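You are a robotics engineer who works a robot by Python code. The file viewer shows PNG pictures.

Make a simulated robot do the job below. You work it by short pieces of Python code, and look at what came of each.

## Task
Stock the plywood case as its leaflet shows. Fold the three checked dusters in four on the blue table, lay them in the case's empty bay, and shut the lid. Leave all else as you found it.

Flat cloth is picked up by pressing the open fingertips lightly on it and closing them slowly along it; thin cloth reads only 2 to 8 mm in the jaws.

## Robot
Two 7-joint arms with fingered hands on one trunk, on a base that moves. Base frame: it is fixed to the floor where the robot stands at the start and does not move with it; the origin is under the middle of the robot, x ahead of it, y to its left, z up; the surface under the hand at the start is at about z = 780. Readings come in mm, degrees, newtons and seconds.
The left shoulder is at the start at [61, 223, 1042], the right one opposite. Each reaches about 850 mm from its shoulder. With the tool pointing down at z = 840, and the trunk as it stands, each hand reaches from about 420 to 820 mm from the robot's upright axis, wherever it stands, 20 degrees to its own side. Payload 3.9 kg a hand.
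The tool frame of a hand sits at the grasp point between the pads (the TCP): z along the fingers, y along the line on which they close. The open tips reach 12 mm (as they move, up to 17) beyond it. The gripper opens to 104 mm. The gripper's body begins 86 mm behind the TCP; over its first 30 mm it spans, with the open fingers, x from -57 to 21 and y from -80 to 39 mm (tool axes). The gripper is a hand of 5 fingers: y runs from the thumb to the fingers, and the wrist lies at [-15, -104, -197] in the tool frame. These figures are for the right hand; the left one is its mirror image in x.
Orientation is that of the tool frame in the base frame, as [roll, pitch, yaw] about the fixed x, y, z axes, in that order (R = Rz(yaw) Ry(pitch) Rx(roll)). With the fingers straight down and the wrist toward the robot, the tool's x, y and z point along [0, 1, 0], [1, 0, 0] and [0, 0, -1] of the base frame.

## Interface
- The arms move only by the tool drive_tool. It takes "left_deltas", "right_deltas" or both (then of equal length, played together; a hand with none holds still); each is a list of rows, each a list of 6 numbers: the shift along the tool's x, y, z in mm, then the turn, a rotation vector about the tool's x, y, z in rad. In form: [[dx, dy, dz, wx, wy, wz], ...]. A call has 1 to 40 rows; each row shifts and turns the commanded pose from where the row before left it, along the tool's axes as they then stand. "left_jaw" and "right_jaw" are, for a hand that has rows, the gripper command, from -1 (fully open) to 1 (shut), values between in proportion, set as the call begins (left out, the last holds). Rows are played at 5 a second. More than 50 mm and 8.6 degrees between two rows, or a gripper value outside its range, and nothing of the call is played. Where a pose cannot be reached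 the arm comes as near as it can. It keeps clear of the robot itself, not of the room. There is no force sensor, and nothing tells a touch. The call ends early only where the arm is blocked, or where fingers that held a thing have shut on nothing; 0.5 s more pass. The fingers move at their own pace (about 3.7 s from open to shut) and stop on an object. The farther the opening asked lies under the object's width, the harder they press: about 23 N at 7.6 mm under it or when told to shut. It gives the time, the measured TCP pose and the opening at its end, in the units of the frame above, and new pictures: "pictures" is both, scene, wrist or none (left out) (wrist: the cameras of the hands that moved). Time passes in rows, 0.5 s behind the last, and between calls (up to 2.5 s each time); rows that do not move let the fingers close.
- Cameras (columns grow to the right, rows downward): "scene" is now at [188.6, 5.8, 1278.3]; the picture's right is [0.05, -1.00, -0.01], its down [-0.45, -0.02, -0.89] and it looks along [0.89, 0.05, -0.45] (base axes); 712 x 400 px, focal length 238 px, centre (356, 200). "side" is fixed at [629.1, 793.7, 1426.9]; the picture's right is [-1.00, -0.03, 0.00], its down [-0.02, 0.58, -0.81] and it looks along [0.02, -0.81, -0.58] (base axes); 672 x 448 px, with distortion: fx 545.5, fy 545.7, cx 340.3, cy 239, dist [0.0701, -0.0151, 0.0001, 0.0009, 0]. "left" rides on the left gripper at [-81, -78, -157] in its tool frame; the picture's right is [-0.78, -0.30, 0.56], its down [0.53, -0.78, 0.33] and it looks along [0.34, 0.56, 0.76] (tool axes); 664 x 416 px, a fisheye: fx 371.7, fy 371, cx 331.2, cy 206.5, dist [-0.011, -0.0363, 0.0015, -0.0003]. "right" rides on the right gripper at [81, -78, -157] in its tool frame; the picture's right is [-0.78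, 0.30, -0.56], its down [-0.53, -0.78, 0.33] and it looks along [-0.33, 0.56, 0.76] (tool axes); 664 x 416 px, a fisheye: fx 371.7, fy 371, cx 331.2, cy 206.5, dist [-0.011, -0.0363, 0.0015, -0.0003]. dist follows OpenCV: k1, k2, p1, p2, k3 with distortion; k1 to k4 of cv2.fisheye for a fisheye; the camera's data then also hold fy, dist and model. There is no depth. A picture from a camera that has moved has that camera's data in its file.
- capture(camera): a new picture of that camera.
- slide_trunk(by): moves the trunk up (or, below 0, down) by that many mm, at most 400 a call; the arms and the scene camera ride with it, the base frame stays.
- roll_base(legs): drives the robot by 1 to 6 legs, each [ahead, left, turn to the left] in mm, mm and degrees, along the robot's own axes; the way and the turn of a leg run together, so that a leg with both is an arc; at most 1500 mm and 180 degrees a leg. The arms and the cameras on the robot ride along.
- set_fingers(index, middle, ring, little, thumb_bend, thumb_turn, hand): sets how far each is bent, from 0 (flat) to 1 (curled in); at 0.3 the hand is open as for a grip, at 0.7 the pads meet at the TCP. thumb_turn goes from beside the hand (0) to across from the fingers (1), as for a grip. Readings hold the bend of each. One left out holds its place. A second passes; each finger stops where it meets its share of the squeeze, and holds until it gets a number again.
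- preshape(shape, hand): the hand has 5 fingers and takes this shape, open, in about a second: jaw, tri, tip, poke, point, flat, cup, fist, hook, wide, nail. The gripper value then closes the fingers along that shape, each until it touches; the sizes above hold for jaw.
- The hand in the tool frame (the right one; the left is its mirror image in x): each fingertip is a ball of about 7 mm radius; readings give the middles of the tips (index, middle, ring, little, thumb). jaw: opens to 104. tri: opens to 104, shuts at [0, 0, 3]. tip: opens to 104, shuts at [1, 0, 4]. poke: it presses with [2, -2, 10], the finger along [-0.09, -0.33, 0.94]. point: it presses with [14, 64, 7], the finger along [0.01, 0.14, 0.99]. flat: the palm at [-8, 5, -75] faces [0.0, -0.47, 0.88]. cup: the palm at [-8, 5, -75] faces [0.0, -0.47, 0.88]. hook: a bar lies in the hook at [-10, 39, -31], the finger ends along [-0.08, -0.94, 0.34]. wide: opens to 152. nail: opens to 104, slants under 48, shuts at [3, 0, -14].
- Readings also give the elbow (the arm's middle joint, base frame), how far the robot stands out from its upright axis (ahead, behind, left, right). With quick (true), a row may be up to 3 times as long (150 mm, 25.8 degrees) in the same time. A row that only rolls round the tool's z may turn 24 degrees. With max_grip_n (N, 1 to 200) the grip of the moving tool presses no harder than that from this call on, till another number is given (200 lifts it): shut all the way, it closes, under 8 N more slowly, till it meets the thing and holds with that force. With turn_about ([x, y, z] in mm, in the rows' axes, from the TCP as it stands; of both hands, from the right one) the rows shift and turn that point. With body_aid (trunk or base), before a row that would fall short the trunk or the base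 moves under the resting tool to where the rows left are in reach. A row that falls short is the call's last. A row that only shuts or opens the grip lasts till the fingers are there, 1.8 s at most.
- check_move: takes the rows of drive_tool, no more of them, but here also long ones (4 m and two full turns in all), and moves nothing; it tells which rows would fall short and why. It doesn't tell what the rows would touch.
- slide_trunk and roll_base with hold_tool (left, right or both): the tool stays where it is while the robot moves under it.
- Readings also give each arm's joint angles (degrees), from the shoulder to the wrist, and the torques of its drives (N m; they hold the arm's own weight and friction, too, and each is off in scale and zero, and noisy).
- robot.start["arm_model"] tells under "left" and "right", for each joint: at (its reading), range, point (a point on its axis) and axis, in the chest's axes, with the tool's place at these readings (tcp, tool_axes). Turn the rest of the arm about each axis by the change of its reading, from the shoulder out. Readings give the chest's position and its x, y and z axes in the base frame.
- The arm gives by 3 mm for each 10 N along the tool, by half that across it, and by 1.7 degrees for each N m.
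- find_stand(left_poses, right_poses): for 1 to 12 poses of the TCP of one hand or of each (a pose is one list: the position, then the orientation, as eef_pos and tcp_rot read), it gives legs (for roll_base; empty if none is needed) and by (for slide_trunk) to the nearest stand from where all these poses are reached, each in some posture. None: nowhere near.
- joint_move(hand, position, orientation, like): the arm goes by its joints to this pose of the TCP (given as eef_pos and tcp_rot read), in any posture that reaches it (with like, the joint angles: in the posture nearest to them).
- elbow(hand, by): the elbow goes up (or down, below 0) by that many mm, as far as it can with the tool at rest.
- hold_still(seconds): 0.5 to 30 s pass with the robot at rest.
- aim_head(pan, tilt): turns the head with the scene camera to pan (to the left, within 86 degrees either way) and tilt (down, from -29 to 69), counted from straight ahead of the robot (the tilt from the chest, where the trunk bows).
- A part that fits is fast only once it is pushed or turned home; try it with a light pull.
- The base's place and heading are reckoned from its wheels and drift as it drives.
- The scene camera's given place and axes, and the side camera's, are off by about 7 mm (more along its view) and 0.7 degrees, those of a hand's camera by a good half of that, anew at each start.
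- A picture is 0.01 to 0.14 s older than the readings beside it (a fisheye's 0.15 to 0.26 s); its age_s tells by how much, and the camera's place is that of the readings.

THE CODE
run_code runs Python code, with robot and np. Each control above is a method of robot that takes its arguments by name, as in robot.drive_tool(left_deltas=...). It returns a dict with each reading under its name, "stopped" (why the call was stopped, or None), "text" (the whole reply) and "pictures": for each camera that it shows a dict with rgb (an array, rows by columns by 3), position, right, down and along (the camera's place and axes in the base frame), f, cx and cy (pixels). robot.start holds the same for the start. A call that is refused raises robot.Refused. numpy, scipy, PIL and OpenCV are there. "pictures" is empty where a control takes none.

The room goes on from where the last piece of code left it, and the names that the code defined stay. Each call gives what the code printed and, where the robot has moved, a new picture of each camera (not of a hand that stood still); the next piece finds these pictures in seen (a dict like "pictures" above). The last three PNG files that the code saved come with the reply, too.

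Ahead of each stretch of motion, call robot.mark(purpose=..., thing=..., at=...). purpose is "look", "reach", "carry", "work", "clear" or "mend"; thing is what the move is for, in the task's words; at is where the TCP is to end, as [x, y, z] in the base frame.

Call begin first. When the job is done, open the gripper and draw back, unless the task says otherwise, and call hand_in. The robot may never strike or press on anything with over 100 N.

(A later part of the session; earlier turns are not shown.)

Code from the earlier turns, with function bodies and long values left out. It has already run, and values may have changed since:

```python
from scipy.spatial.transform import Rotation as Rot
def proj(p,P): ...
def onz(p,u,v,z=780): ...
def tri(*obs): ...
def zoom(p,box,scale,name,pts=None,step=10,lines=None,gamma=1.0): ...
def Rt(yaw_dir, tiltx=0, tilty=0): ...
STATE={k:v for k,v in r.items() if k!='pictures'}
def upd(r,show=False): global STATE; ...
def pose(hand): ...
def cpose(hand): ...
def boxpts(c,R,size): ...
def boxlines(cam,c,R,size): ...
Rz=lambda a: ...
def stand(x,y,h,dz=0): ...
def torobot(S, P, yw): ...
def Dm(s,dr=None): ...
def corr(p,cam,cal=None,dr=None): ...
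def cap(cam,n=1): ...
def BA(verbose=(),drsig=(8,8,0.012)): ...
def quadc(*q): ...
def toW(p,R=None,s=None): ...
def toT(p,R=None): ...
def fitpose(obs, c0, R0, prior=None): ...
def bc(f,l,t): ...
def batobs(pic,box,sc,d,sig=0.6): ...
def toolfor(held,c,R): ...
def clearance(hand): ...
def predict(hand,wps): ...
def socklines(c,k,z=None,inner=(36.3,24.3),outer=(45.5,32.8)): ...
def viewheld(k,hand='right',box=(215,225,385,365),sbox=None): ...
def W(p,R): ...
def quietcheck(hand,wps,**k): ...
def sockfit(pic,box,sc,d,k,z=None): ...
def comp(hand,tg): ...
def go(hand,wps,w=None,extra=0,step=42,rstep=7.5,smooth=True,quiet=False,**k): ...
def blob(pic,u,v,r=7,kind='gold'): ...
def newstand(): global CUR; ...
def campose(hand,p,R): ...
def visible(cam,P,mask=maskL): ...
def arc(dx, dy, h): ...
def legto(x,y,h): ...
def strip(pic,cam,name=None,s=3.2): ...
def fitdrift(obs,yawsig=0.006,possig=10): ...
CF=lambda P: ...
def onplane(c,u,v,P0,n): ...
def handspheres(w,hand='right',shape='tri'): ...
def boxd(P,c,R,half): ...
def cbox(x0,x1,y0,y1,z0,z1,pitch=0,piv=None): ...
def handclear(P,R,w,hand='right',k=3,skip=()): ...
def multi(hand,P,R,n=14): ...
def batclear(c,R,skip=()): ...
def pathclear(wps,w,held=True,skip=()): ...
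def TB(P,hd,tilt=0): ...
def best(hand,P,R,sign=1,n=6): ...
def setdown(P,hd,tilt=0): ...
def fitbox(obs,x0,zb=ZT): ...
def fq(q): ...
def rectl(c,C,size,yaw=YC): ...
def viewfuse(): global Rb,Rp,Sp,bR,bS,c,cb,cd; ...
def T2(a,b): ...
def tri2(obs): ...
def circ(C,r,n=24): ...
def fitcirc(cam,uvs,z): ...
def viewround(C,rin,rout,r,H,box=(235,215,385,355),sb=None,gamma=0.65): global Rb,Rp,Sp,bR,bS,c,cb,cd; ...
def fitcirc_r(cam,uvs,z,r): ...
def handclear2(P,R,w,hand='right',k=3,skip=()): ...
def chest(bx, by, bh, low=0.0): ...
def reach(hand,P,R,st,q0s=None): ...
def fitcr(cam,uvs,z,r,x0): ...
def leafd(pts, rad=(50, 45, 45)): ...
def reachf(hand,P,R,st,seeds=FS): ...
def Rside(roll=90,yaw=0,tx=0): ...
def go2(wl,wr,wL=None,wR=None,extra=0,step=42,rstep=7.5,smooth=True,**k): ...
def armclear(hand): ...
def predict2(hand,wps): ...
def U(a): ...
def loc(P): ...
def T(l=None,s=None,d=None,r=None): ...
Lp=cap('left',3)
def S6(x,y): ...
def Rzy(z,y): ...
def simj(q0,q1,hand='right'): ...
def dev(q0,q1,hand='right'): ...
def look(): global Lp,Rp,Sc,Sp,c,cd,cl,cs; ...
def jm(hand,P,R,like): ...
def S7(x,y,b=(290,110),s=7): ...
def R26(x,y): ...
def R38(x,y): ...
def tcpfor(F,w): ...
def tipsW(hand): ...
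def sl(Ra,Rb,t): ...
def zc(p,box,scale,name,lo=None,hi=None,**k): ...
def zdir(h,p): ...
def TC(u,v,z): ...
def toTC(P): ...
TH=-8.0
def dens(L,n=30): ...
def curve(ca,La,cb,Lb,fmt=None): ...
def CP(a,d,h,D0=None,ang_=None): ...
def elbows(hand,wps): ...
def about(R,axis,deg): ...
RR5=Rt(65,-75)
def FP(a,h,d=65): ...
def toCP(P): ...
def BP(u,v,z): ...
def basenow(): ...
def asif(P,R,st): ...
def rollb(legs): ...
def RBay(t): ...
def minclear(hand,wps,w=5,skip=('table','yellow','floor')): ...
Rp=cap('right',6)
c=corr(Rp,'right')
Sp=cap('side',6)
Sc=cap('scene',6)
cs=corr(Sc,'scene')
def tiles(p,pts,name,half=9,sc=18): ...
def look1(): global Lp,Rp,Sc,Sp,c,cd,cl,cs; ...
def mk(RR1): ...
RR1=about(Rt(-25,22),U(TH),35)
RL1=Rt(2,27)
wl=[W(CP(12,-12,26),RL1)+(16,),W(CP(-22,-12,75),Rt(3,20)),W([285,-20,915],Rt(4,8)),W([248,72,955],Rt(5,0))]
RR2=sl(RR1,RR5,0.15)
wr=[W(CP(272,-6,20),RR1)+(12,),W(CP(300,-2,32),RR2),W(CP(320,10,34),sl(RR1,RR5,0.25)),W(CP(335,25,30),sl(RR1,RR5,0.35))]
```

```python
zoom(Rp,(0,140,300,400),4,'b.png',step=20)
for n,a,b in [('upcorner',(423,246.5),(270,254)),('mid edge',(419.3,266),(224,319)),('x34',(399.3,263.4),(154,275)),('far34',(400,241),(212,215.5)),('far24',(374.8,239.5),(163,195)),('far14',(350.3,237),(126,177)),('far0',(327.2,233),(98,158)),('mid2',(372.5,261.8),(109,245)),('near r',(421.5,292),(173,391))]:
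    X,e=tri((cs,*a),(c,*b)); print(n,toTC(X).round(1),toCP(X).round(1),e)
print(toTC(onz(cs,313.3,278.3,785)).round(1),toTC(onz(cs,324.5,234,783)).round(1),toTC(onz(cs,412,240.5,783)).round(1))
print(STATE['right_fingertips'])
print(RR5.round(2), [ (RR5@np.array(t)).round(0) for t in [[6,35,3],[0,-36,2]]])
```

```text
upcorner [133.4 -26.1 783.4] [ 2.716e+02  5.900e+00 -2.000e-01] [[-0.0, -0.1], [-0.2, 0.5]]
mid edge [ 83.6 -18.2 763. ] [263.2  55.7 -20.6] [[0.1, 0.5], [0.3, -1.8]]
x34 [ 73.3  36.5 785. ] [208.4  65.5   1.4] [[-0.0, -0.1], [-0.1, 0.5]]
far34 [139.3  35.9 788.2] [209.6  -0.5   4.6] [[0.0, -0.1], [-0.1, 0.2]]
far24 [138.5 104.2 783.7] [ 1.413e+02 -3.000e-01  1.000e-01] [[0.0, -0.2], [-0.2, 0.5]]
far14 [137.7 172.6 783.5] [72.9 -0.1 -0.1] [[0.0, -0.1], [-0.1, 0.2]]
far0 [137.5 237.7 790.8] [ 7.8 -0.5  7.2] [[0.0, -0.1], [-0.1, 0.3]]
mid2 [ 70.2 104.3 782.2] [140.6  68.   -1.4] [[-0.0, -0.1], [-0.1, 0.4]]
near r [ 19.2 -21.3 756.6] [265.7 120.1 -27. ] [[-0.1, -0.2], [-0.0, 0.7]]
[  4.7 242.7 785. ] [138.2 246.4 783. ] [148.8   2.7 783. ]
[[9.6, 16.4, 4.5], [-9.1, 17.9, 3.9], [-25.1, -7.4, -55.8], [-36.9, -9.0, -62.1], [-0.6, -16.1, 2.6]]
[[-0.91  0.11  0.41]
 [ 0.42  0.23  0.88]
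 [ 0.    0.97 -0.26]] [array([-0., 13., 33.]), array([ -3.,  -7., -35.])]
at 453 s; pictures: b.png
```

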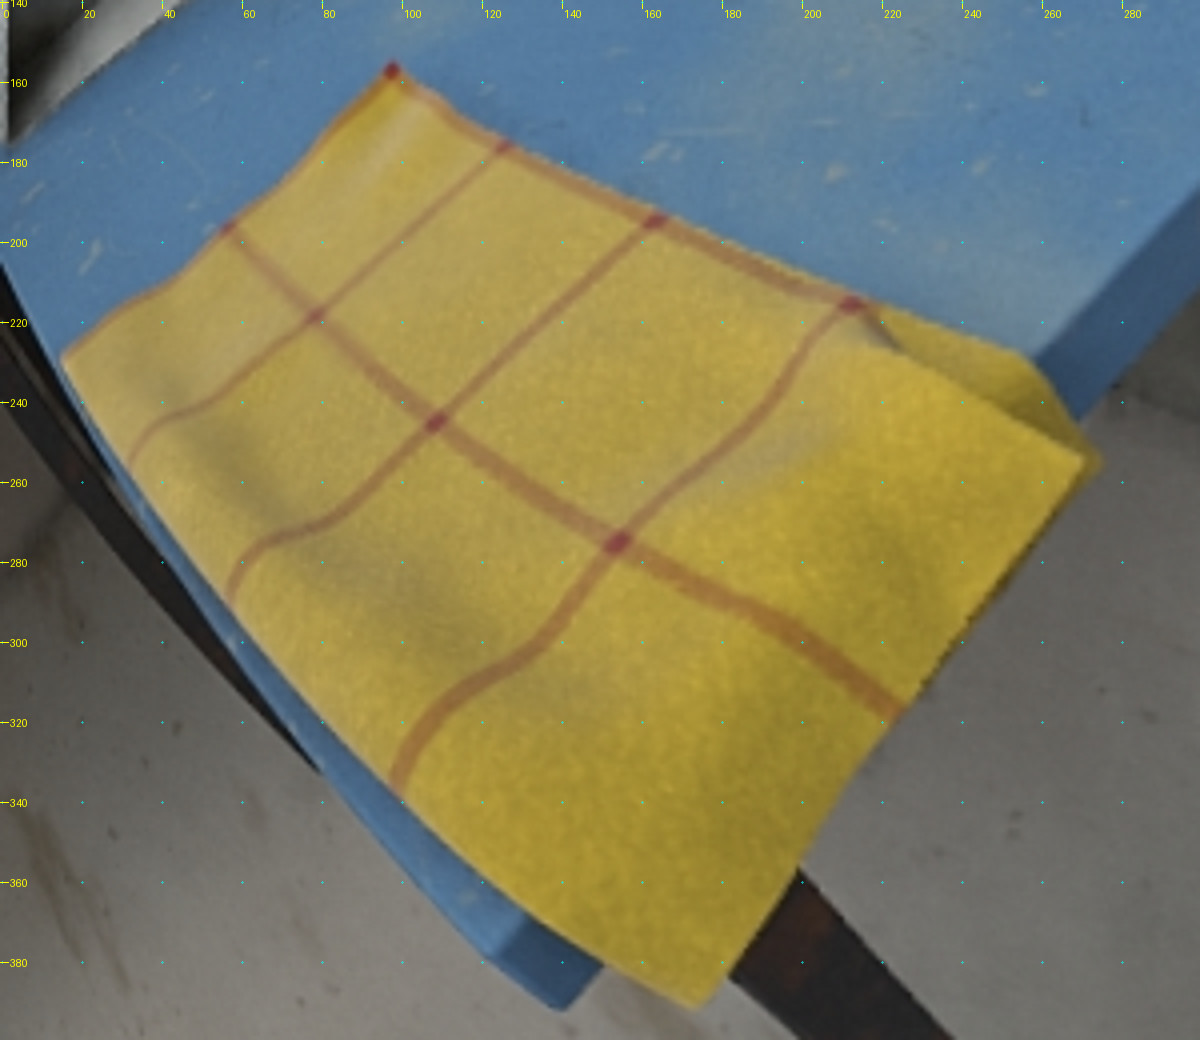

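```python
uG=74.0
wps=[W(TC(88,-78,790),sl(RR1,RR5,0.75)),W(TC(uG,-52,772),RR5),W(TC(uG,-3,774),RR5)+(20,)]
print(quietcheck('right',wps))
robot.mark(purpose='reach',thing='yellow duster',at=list(map(float,toT(TC(uG,-3,774)))))
upd(robot.preshape(shape='jaw',hand='right'))
r=go('right',wps,w=57)
look1()
print(np.array([toTC(t) for t in tipsW('right')]).round(1))
zoom(Rp,(100,100,500,416),3,'b.png',step=20)
zoom(Sc,(370,215,480,315),8,'a.png',step=20)
```

```text
every row is in reach
right t 457.4 W [ 290.  -413.8  774.7] [105.2, 0.2, 152.1] w 57.0 rows 13 err [-1.   1.4  0.7] [ 0.2 -0.1 -0.2] q [   4   20   -4   76  139  -74 -114]
[[ 6.970e+01  1.210e+01  8.071e+02]
 [ 8.690e+01  8.100e+00  8.092e+02]
 [ 1.011e+02 -3.000e-01  8.096e+02]
 [ 1.128e+02 -1.550e+01  8.143e+02]
 [ 7.150e+01 -8.500e+00  7.389e+02]]
at 457 s; pictures: scene, right, side, b.png, a.png
```

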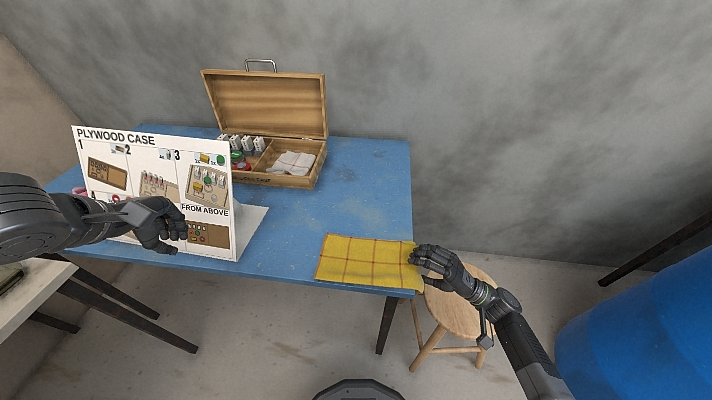

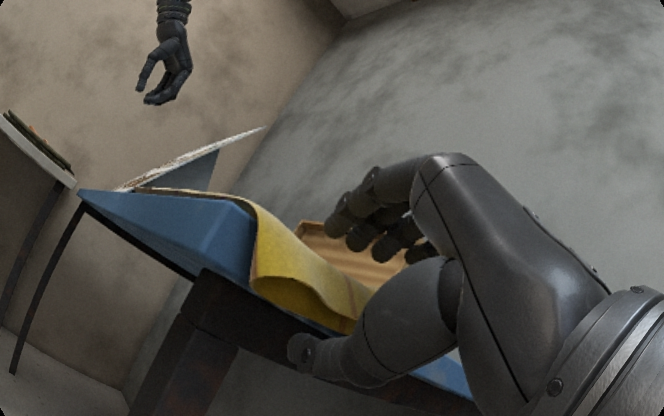

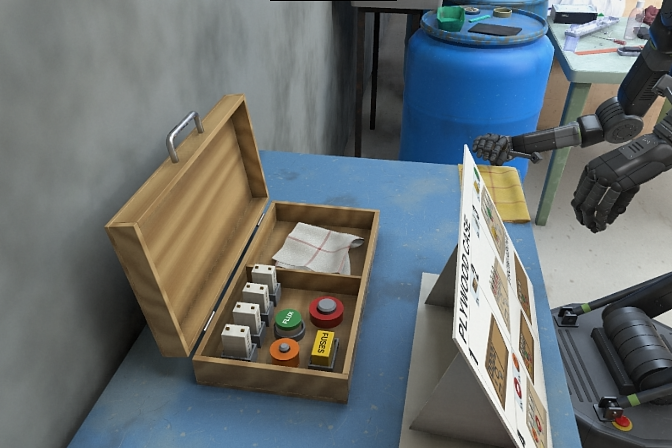

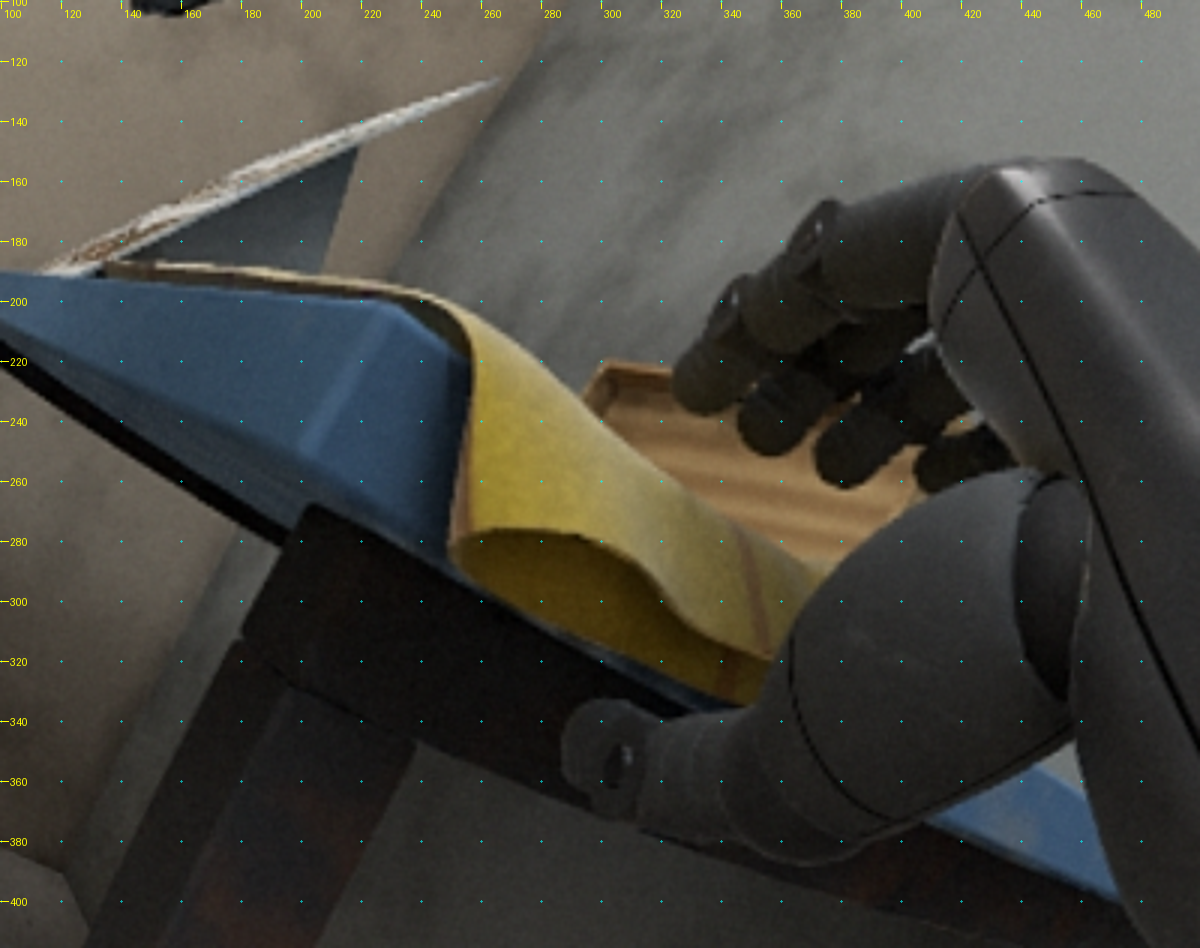

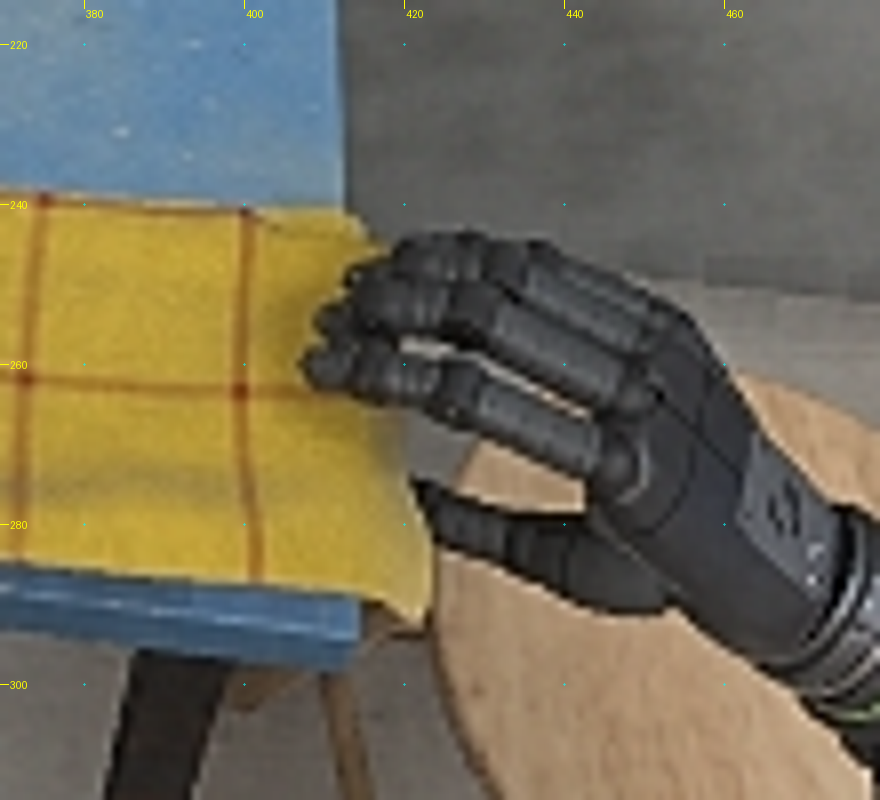

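```python
look()
zoom(Rp,(230,250,400,380),7,'b.png',step=10,gamma=0.55)
for n,uv in [('low mid',(340,333)),('up mid',(354,318))]:
    print(n,toTC(onplane(c,*uv,TC(73.5,0,780),U(TH))).round(1))
print(proj(c,[TC(0,0,781.6),TC(0,0,754),TC(73,0,754),TC(140,0,754),TC(40,0,754)]).round(1))
```

```text
low mid [ 73.5 -23.7 753.2]
up mid [ 73.5 -27.5 762.4]
[[229.3 194.4]
 [196.  249.8]
 [308.9 318.1]
 [375.7 353.4]
 [263.7 292. ]]
at 457 s; pictures: b.png
```

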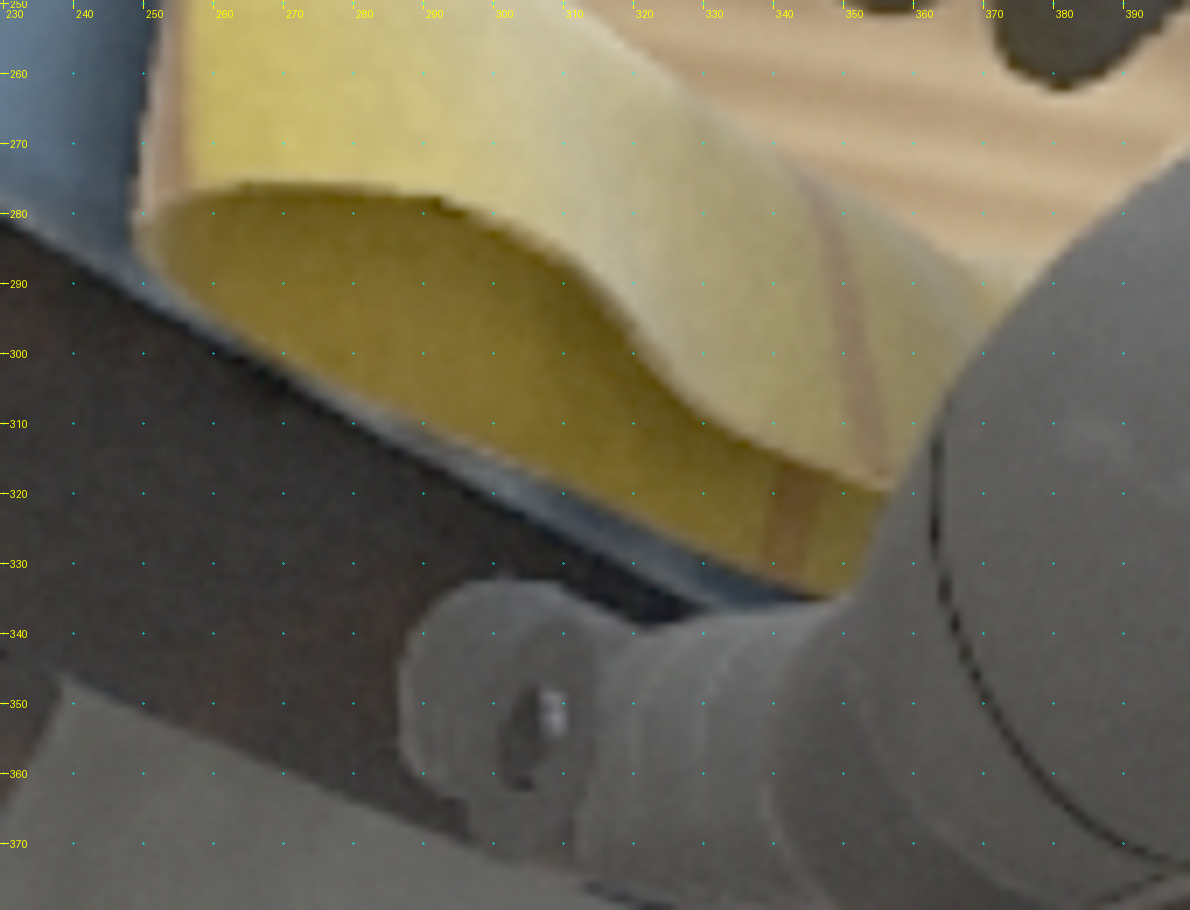

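```python
robot.mark(purpose='reach',thing='yellow duster',at=list(map(float,toT(TC(uG,-12,792)))))
r=go('right',[W(TC(uG,-6,782),RR5)+(4.3,),W(TC(uG,-9,788),RR5)+(2.3,),W(TC(uG,-12.5,792),RR5)+(1.8,)],w=0,extra=3,max_grip_n=16)
look()
print(np.array([toTC(t) for t in tipsW('right')]).round(1))
zoom(Rp,(150,130,450,350),4,'b.png',step=20,gamma=0.7)
zoom(Sc,(300,215,460,305),7,'a.png',step=20)
```

```text
right t 460.1 W [ 288.2 -422.7  792.8] [105.2, 0.2, 152.0] w 0.0 rows 11 err [-1.5  1.9  0.8] [ 0.2 -0.2 -0.1] q [   3   22   -2   80  140  -73 -111]
[[ 68.4  -6.2 792.8]
 [ 84.8 -10.2 793.1]
 [ 98.7 -18.7 791.6]
 [108.9 -34.  798. ]
 [ 73.3 -10.7 781.1]]
at 460 s; pictures: scene, right, side, b.png, a.png
```

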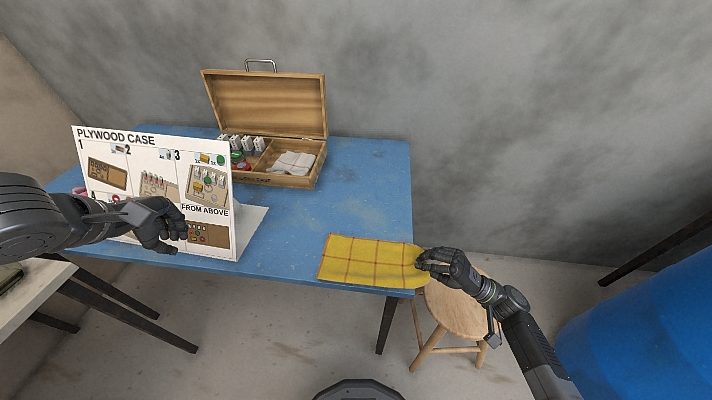

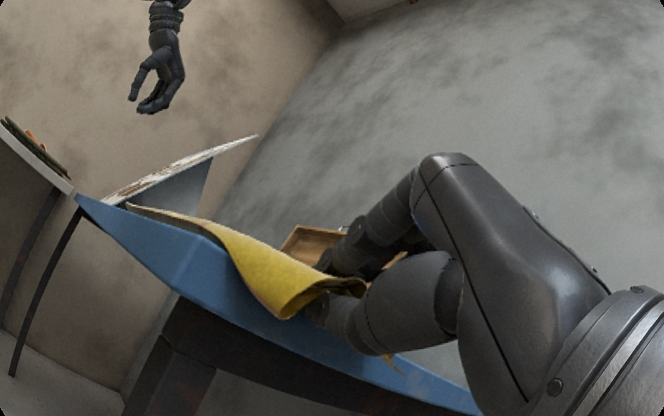

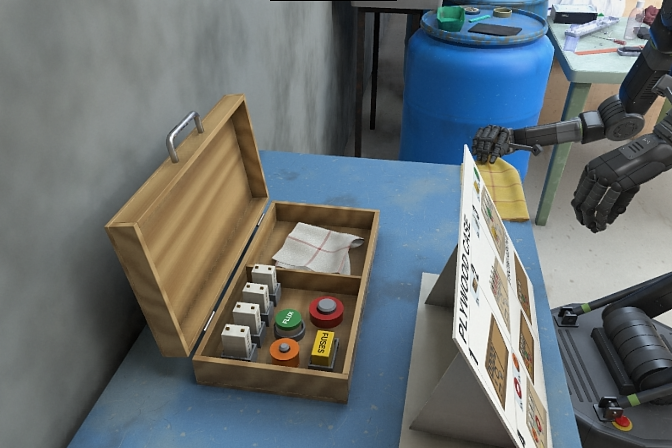

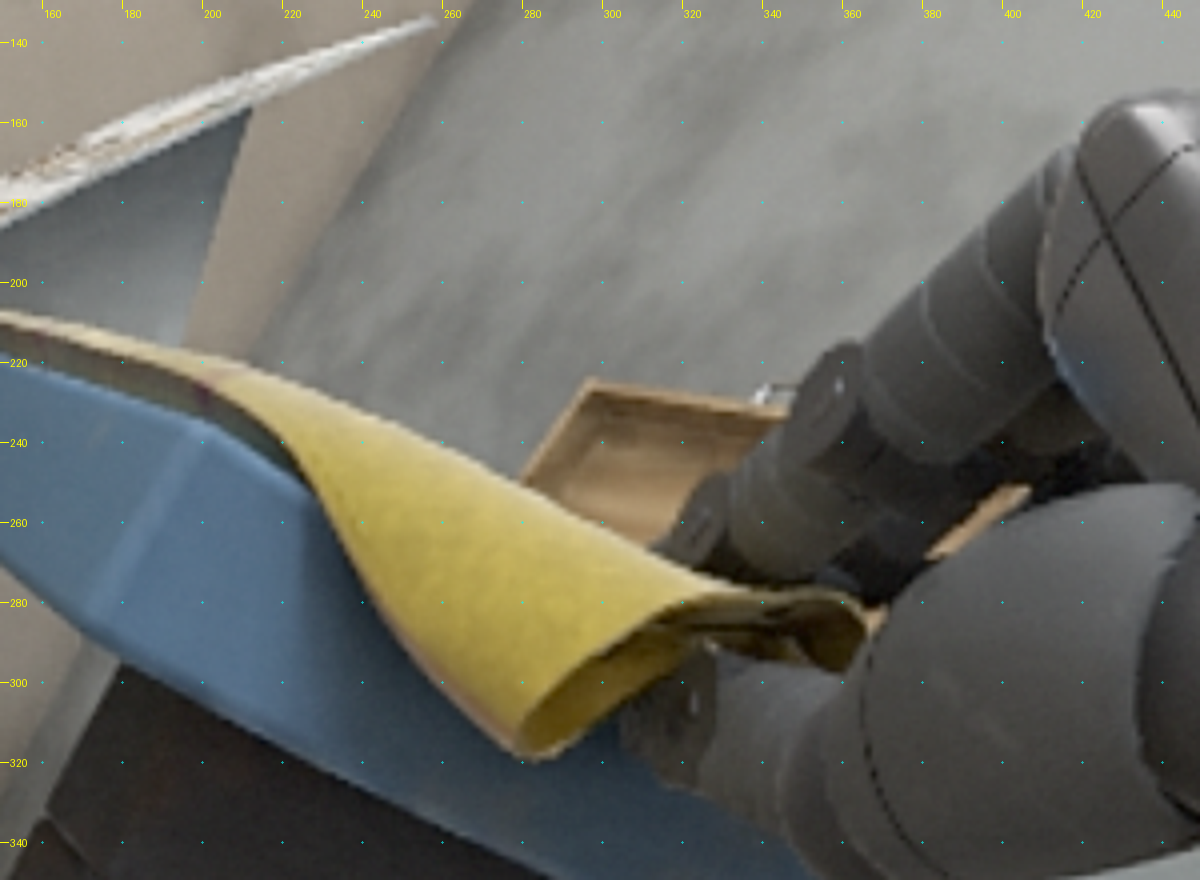

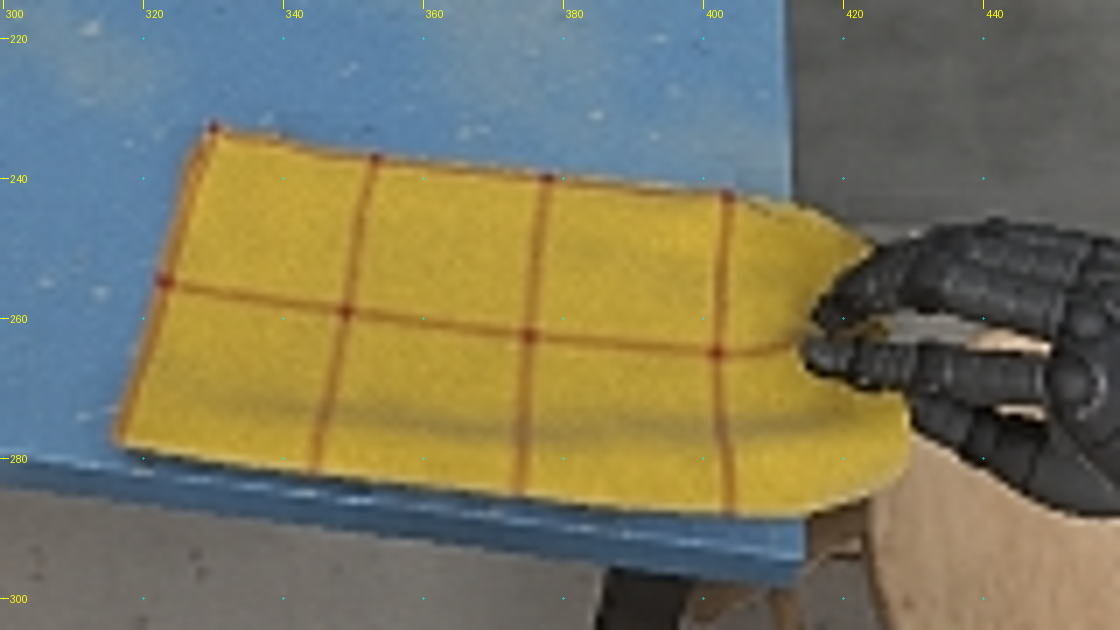

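```python
for n,uv in [('far0 low',(327.3,234)),('far14',(353.2,237.1)),('far24',(377.8,239.8)),('far34',(403.3,242.4)),('m0',(323,254.6)),('m1',(349.1,258.9)),('m2',(375.2,262.3)),('m3',(402,264.8)),('near0',(316.3,277.7))]:
    print(n,toTC(onz(cs,*uv,783.6)).round(1))
print(toTC(toW(pose('right')[0])).round(1),toTC(toW(cpose('right')[0])).round(1))
zoom(Sc,(395,235,445,295),16,'a.png',step=10,gamma=0.7)
```

```text
far0 low [138.8 239.  783.6]
far14 [138.1 165.  783.6]
far24 [138.2  96.5 783.6]
far34 [139.   26.9 783.6]
m0 [ 72.6 235.6 783.6]
m1 [ 69.2 165.6 783.6]
m2 [ 68.6  97.8 783.6]
m3 [ 70.7  30.  783.6]
near0 [  7.7 236.8 783.6]
[ 72.2 -10.9 792.8] [ 74.  -12.5 792. ]
at 460 s; pictures: a.png
```

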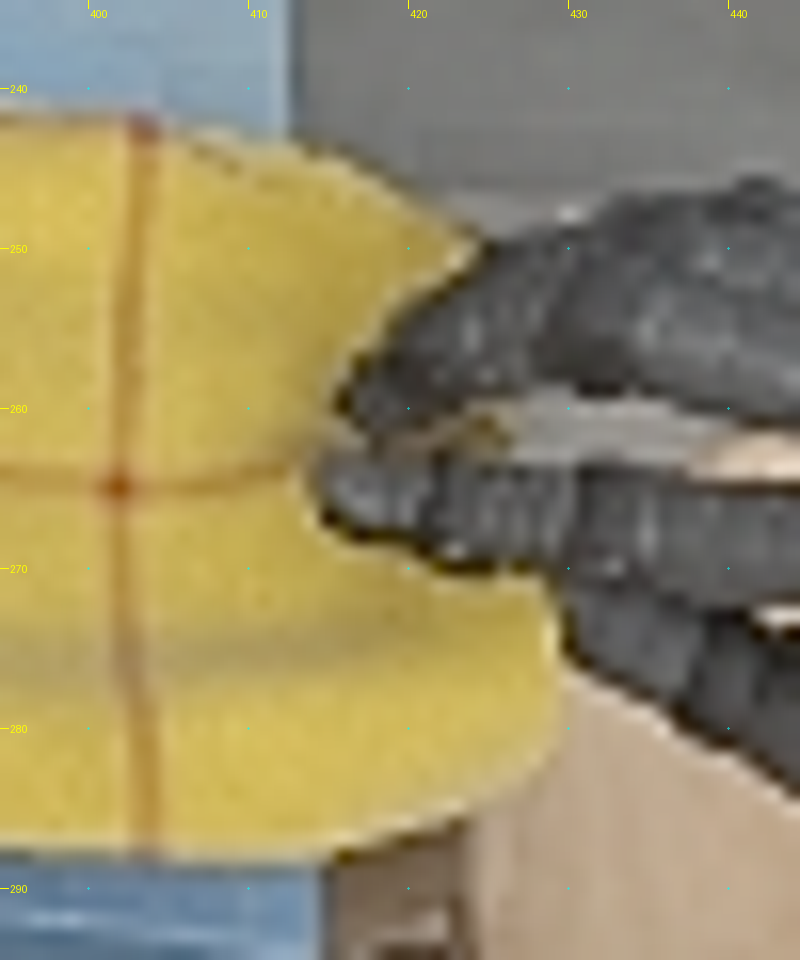

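```python
D0=np.array([138.,237.]); ang=0.3; EU=U(TH+ang)
RF=lambda t: about(RR5,EU,t)
F=[(200,60,-42),(140,103,-70),(119,97,-78),(87,76,-93),(65,68,-102),(46,46,-112),(37,28,-116),(32,14,-119)]
wps=[W(FP(a,h,64),RF(t)) for a,h,t in F]
print(quietcheck('right',wps))
robot.mark(purpose='work',thing='yellow duster',at=list(map(float,toT(FP(32,14,64)))))
r=go('right',wps[:4])
look()
zoom(Sc,(300,190,460,305),7,'a.png',step=20)
zoom(Lp,(464,0,664,200),4,'c.png',step=20)
zoom(Rp,(100,100,500,416),2.5,'b.png',step=20)
```

```text
every row is in reach
right t 463.3 W [ 312.5 -262.8  862.9] [-161.6, 17.4, 170.3] w 0.0 rows 13 err [-0.2  1.3  0.9] [ 0.3 -0.1  0.1] q [ 61  16 -62 108  48 -93 -12]
at 463 s; pictures: scene, right, side, a.png, c.png, b.png
```

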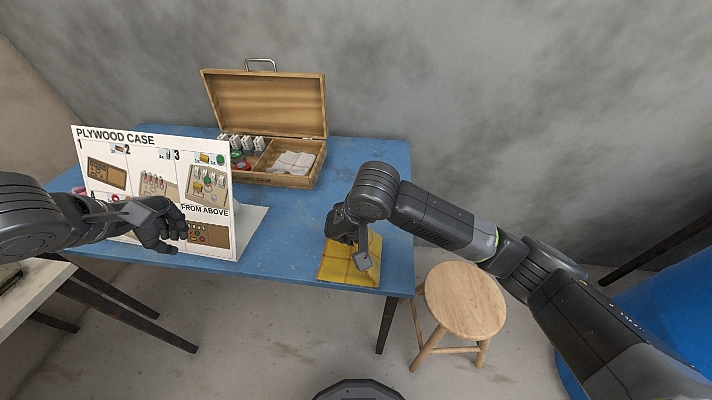

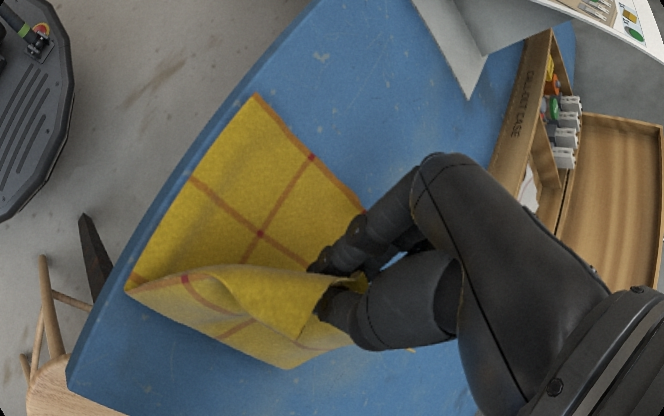

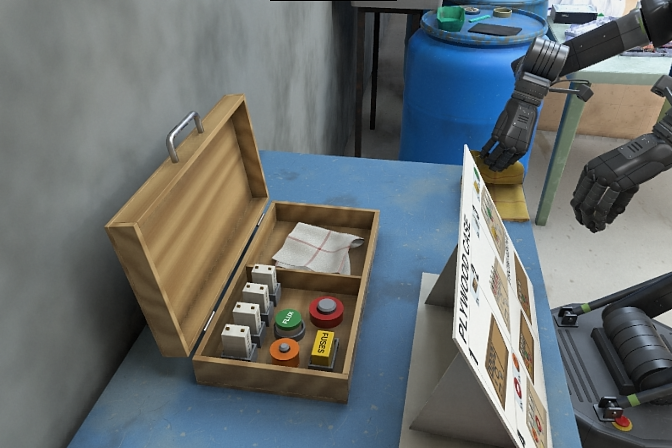

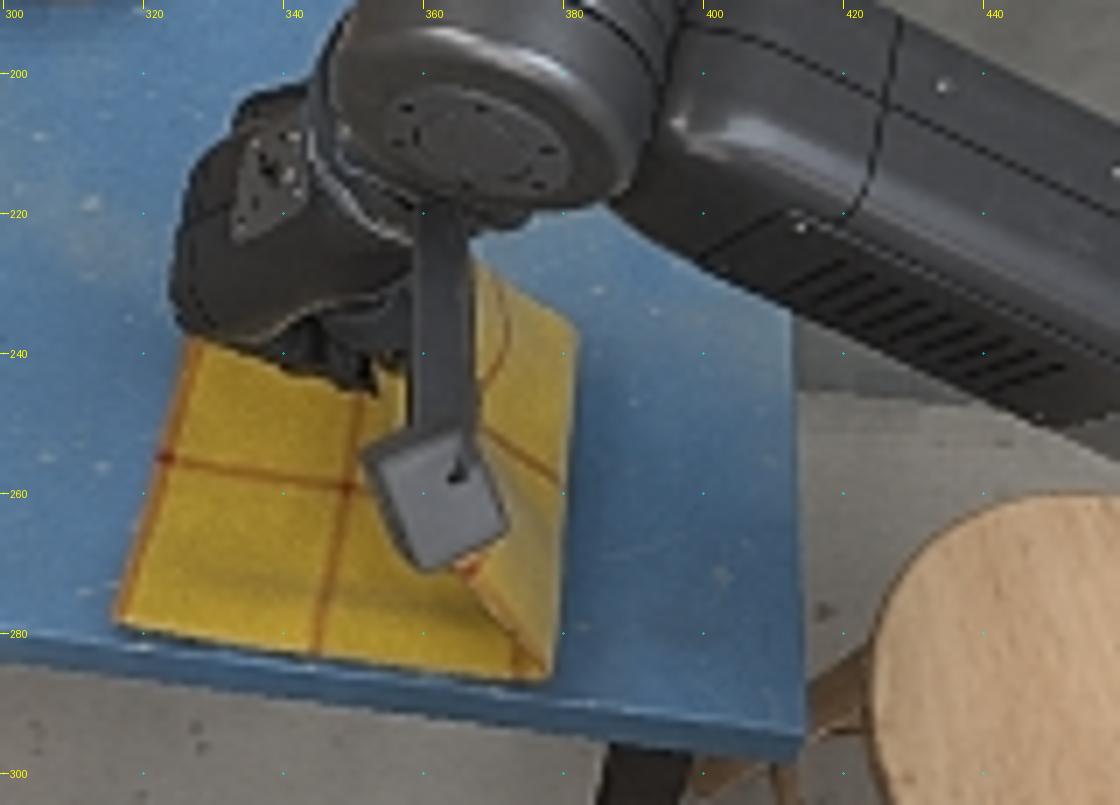

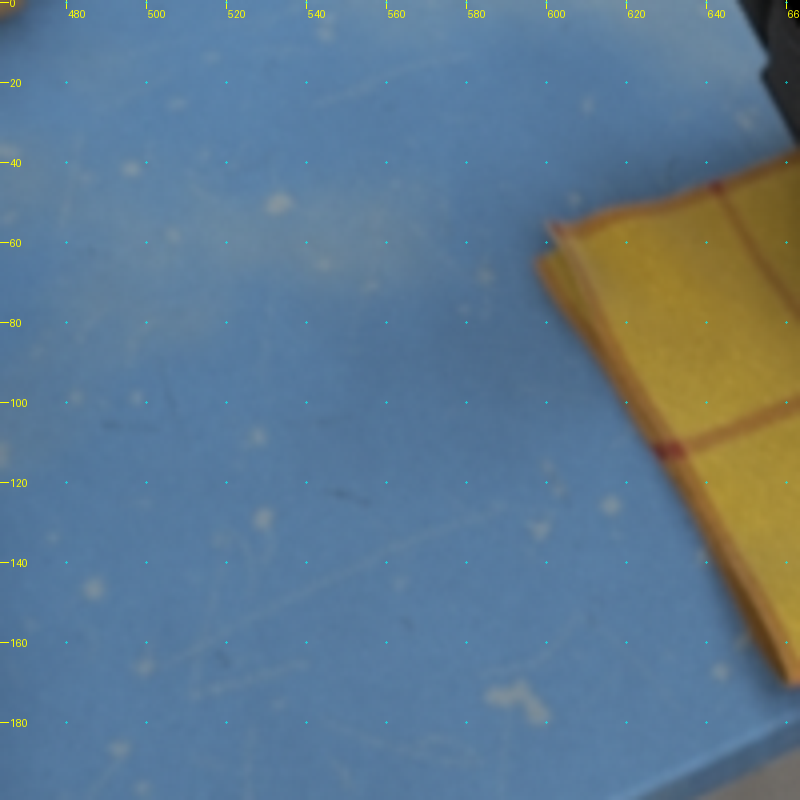

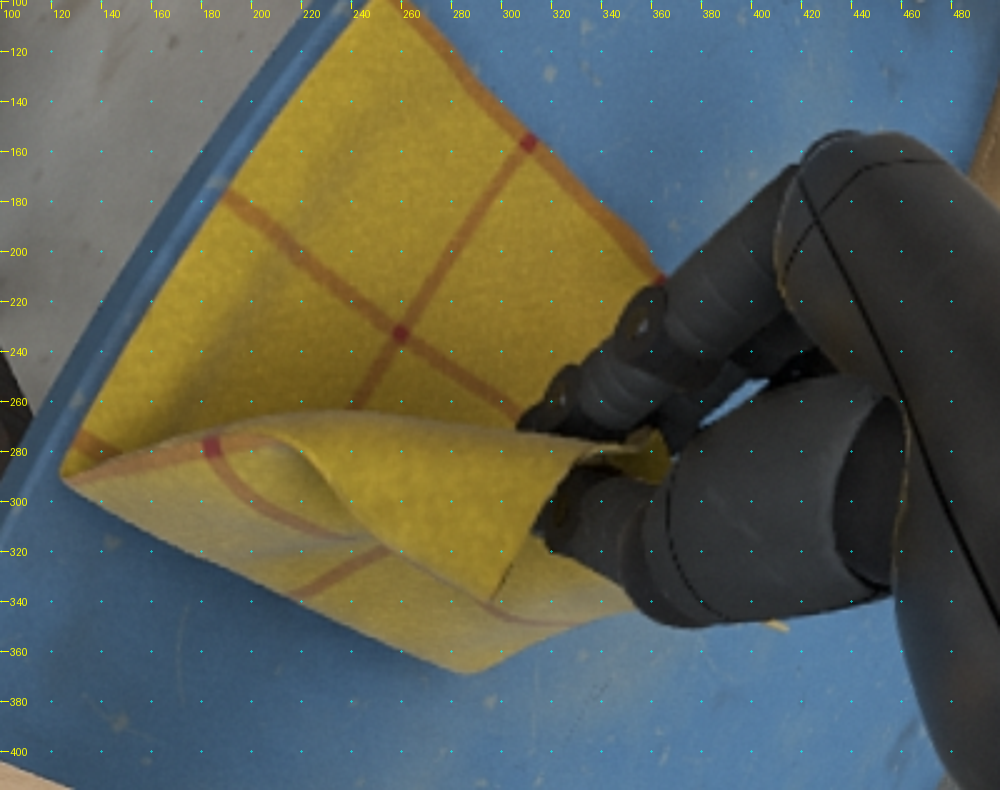

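```python
r=go('right',wps[4:],step=25)
look()
zoom(Sc,(290,200,420,305),8,'a.png',step=20)
zoom(Lp,(534,0,664,200),4,'c.png',step=20)
zoom(Rp,(100,100,500,416),2.5,'b.png',step=20)
print(np.array([toCP(t) for t in tipsW('right')]).round(1))
```

```text
right t 465.5 W [ 318.6 -207.6  801.3] [-135.0, 15.1, 177.9] w 0.0 rows 4 err [-1.4  2.   1.3] [-0.1  0.1  0.1] q [ 72  -6 -83  76  49 -98 -11]
[[32.7 72.  11.7]
 [30.6 52.6 14.5]
 [27.8 39.3 25.2]
 [15.6 28.3 36. ]
 [36.8 63.1 20.9]]
at 466 s; pictures: scene, right, side, a.png, c.png, b.png
```

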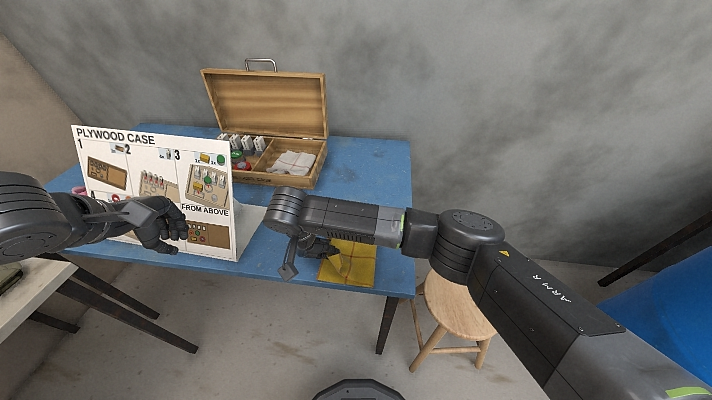

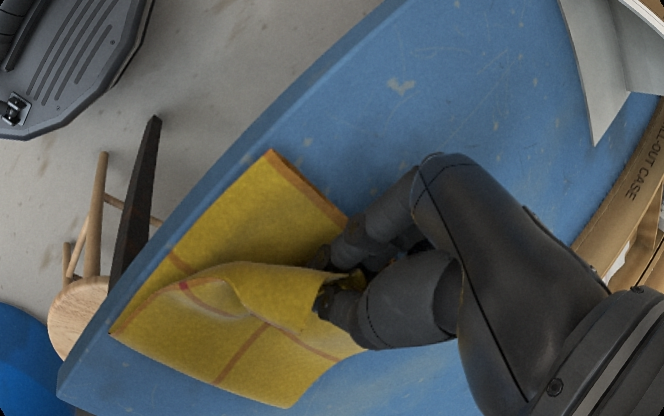

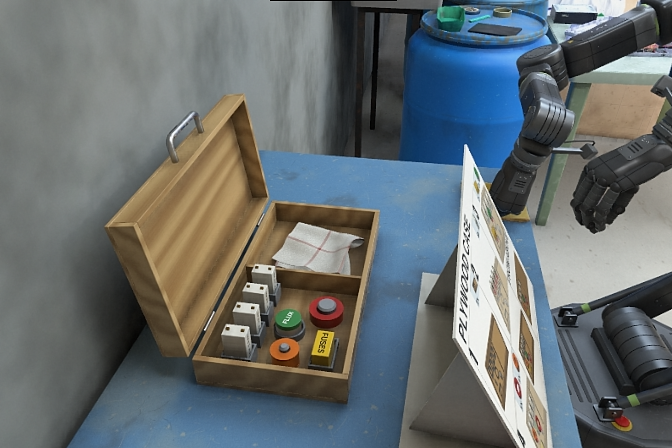

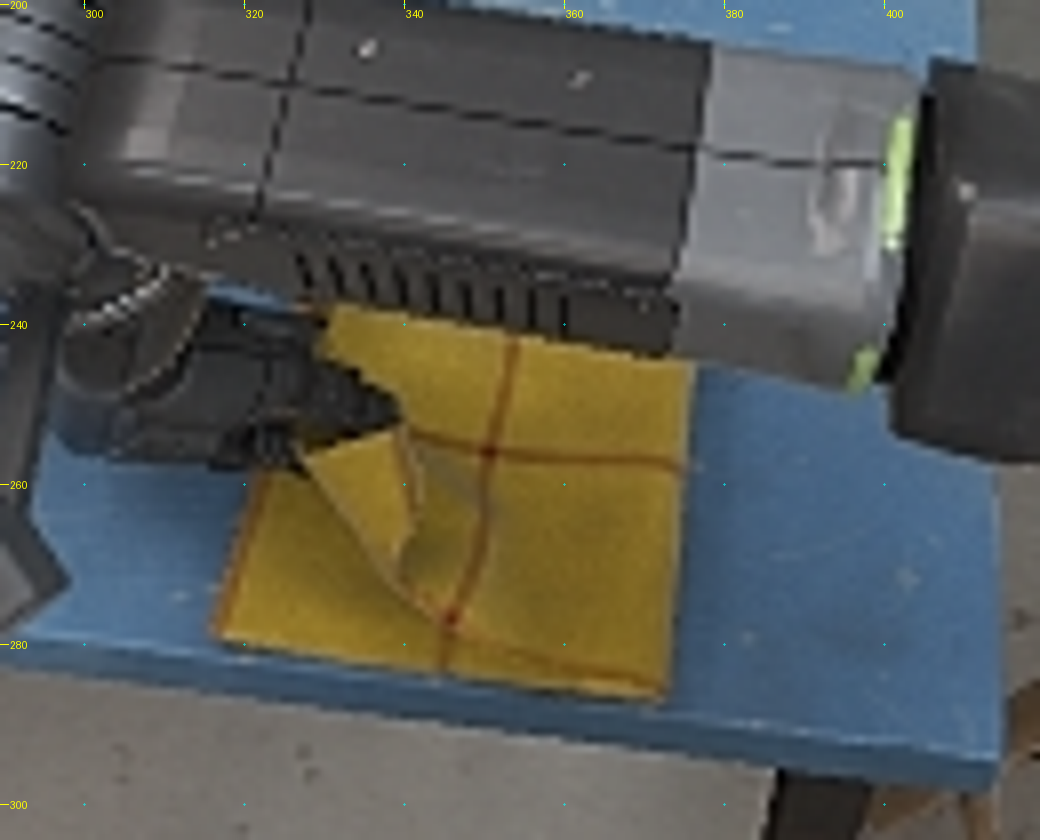

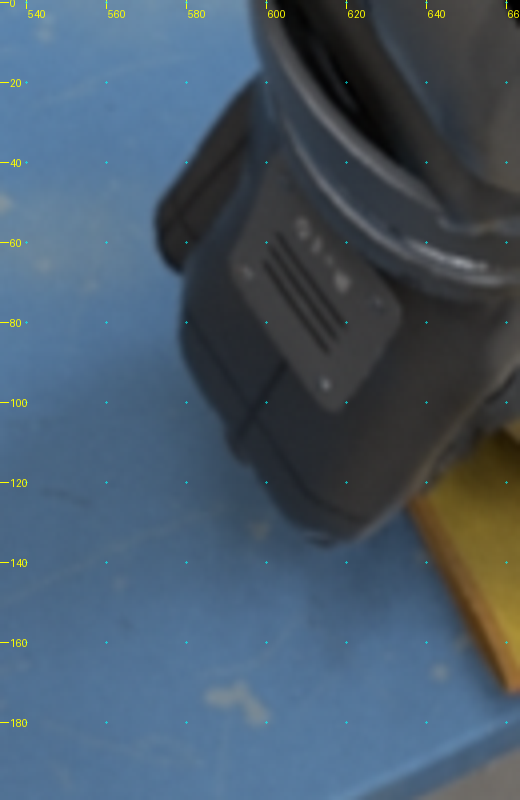

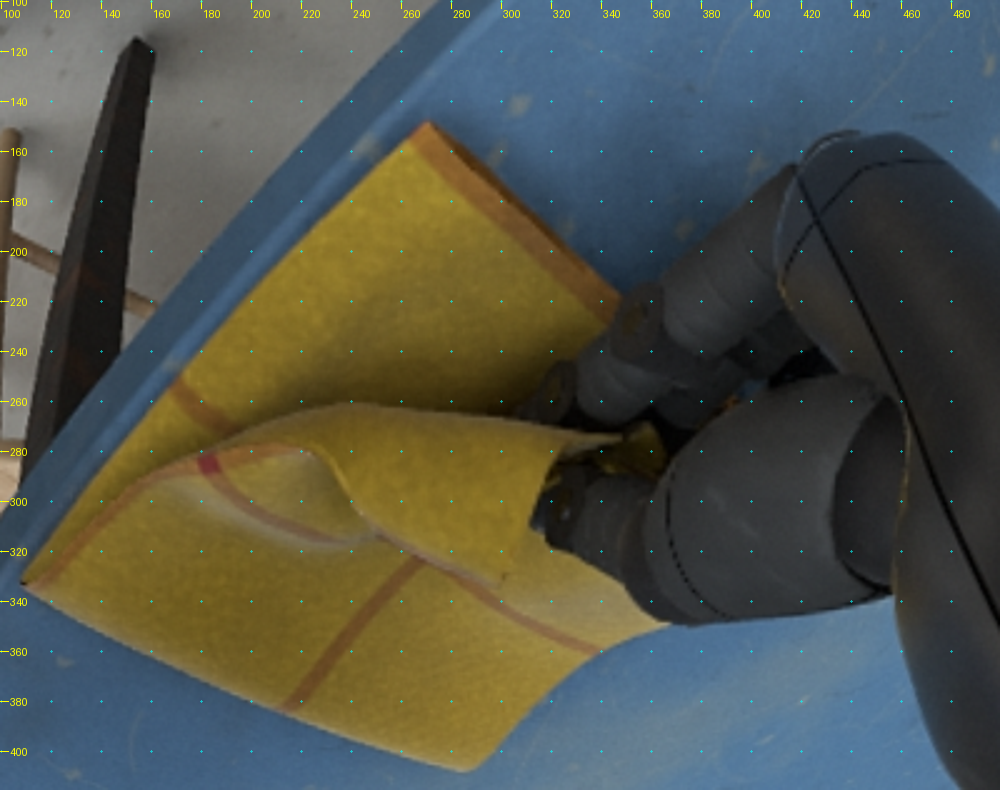

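```python
robot.mark(purpose='clear',thing='yellow duster',at=list(map(float,toT(FP(15,85,135)))))
r=go('right',[W(FP(29,21,64),RF(-119))],w=15,extra=3)
look1()
zoom(Sc,(290,200,420,305),8,'a.png',step=20)
zoom(Rp,(100,100,500,416),2.5,'b.png',step=20)
print(np.array([toCP(t) for t in tipsW('right')]).round(1))
```

```text
right t 466.6 W [ 319.5 -204.3  808.2] [-135.0, 15.1, 177.9] w 15.6 rows 4 err [-1.   2.3  1.2] [-0.1  0.1  0.1] q [ 74  -6 -84  76  52 -97 -10]
[[19.9 68.5  9.5]
 [17.2 52.4 14.2]
 [12.1 37.1 20.8]
 [ 0.7 26.8 32.4]
 [40.5 65.8 33.1]]
at 467 s; pictures: scene, right, side, a.png, b.png
```

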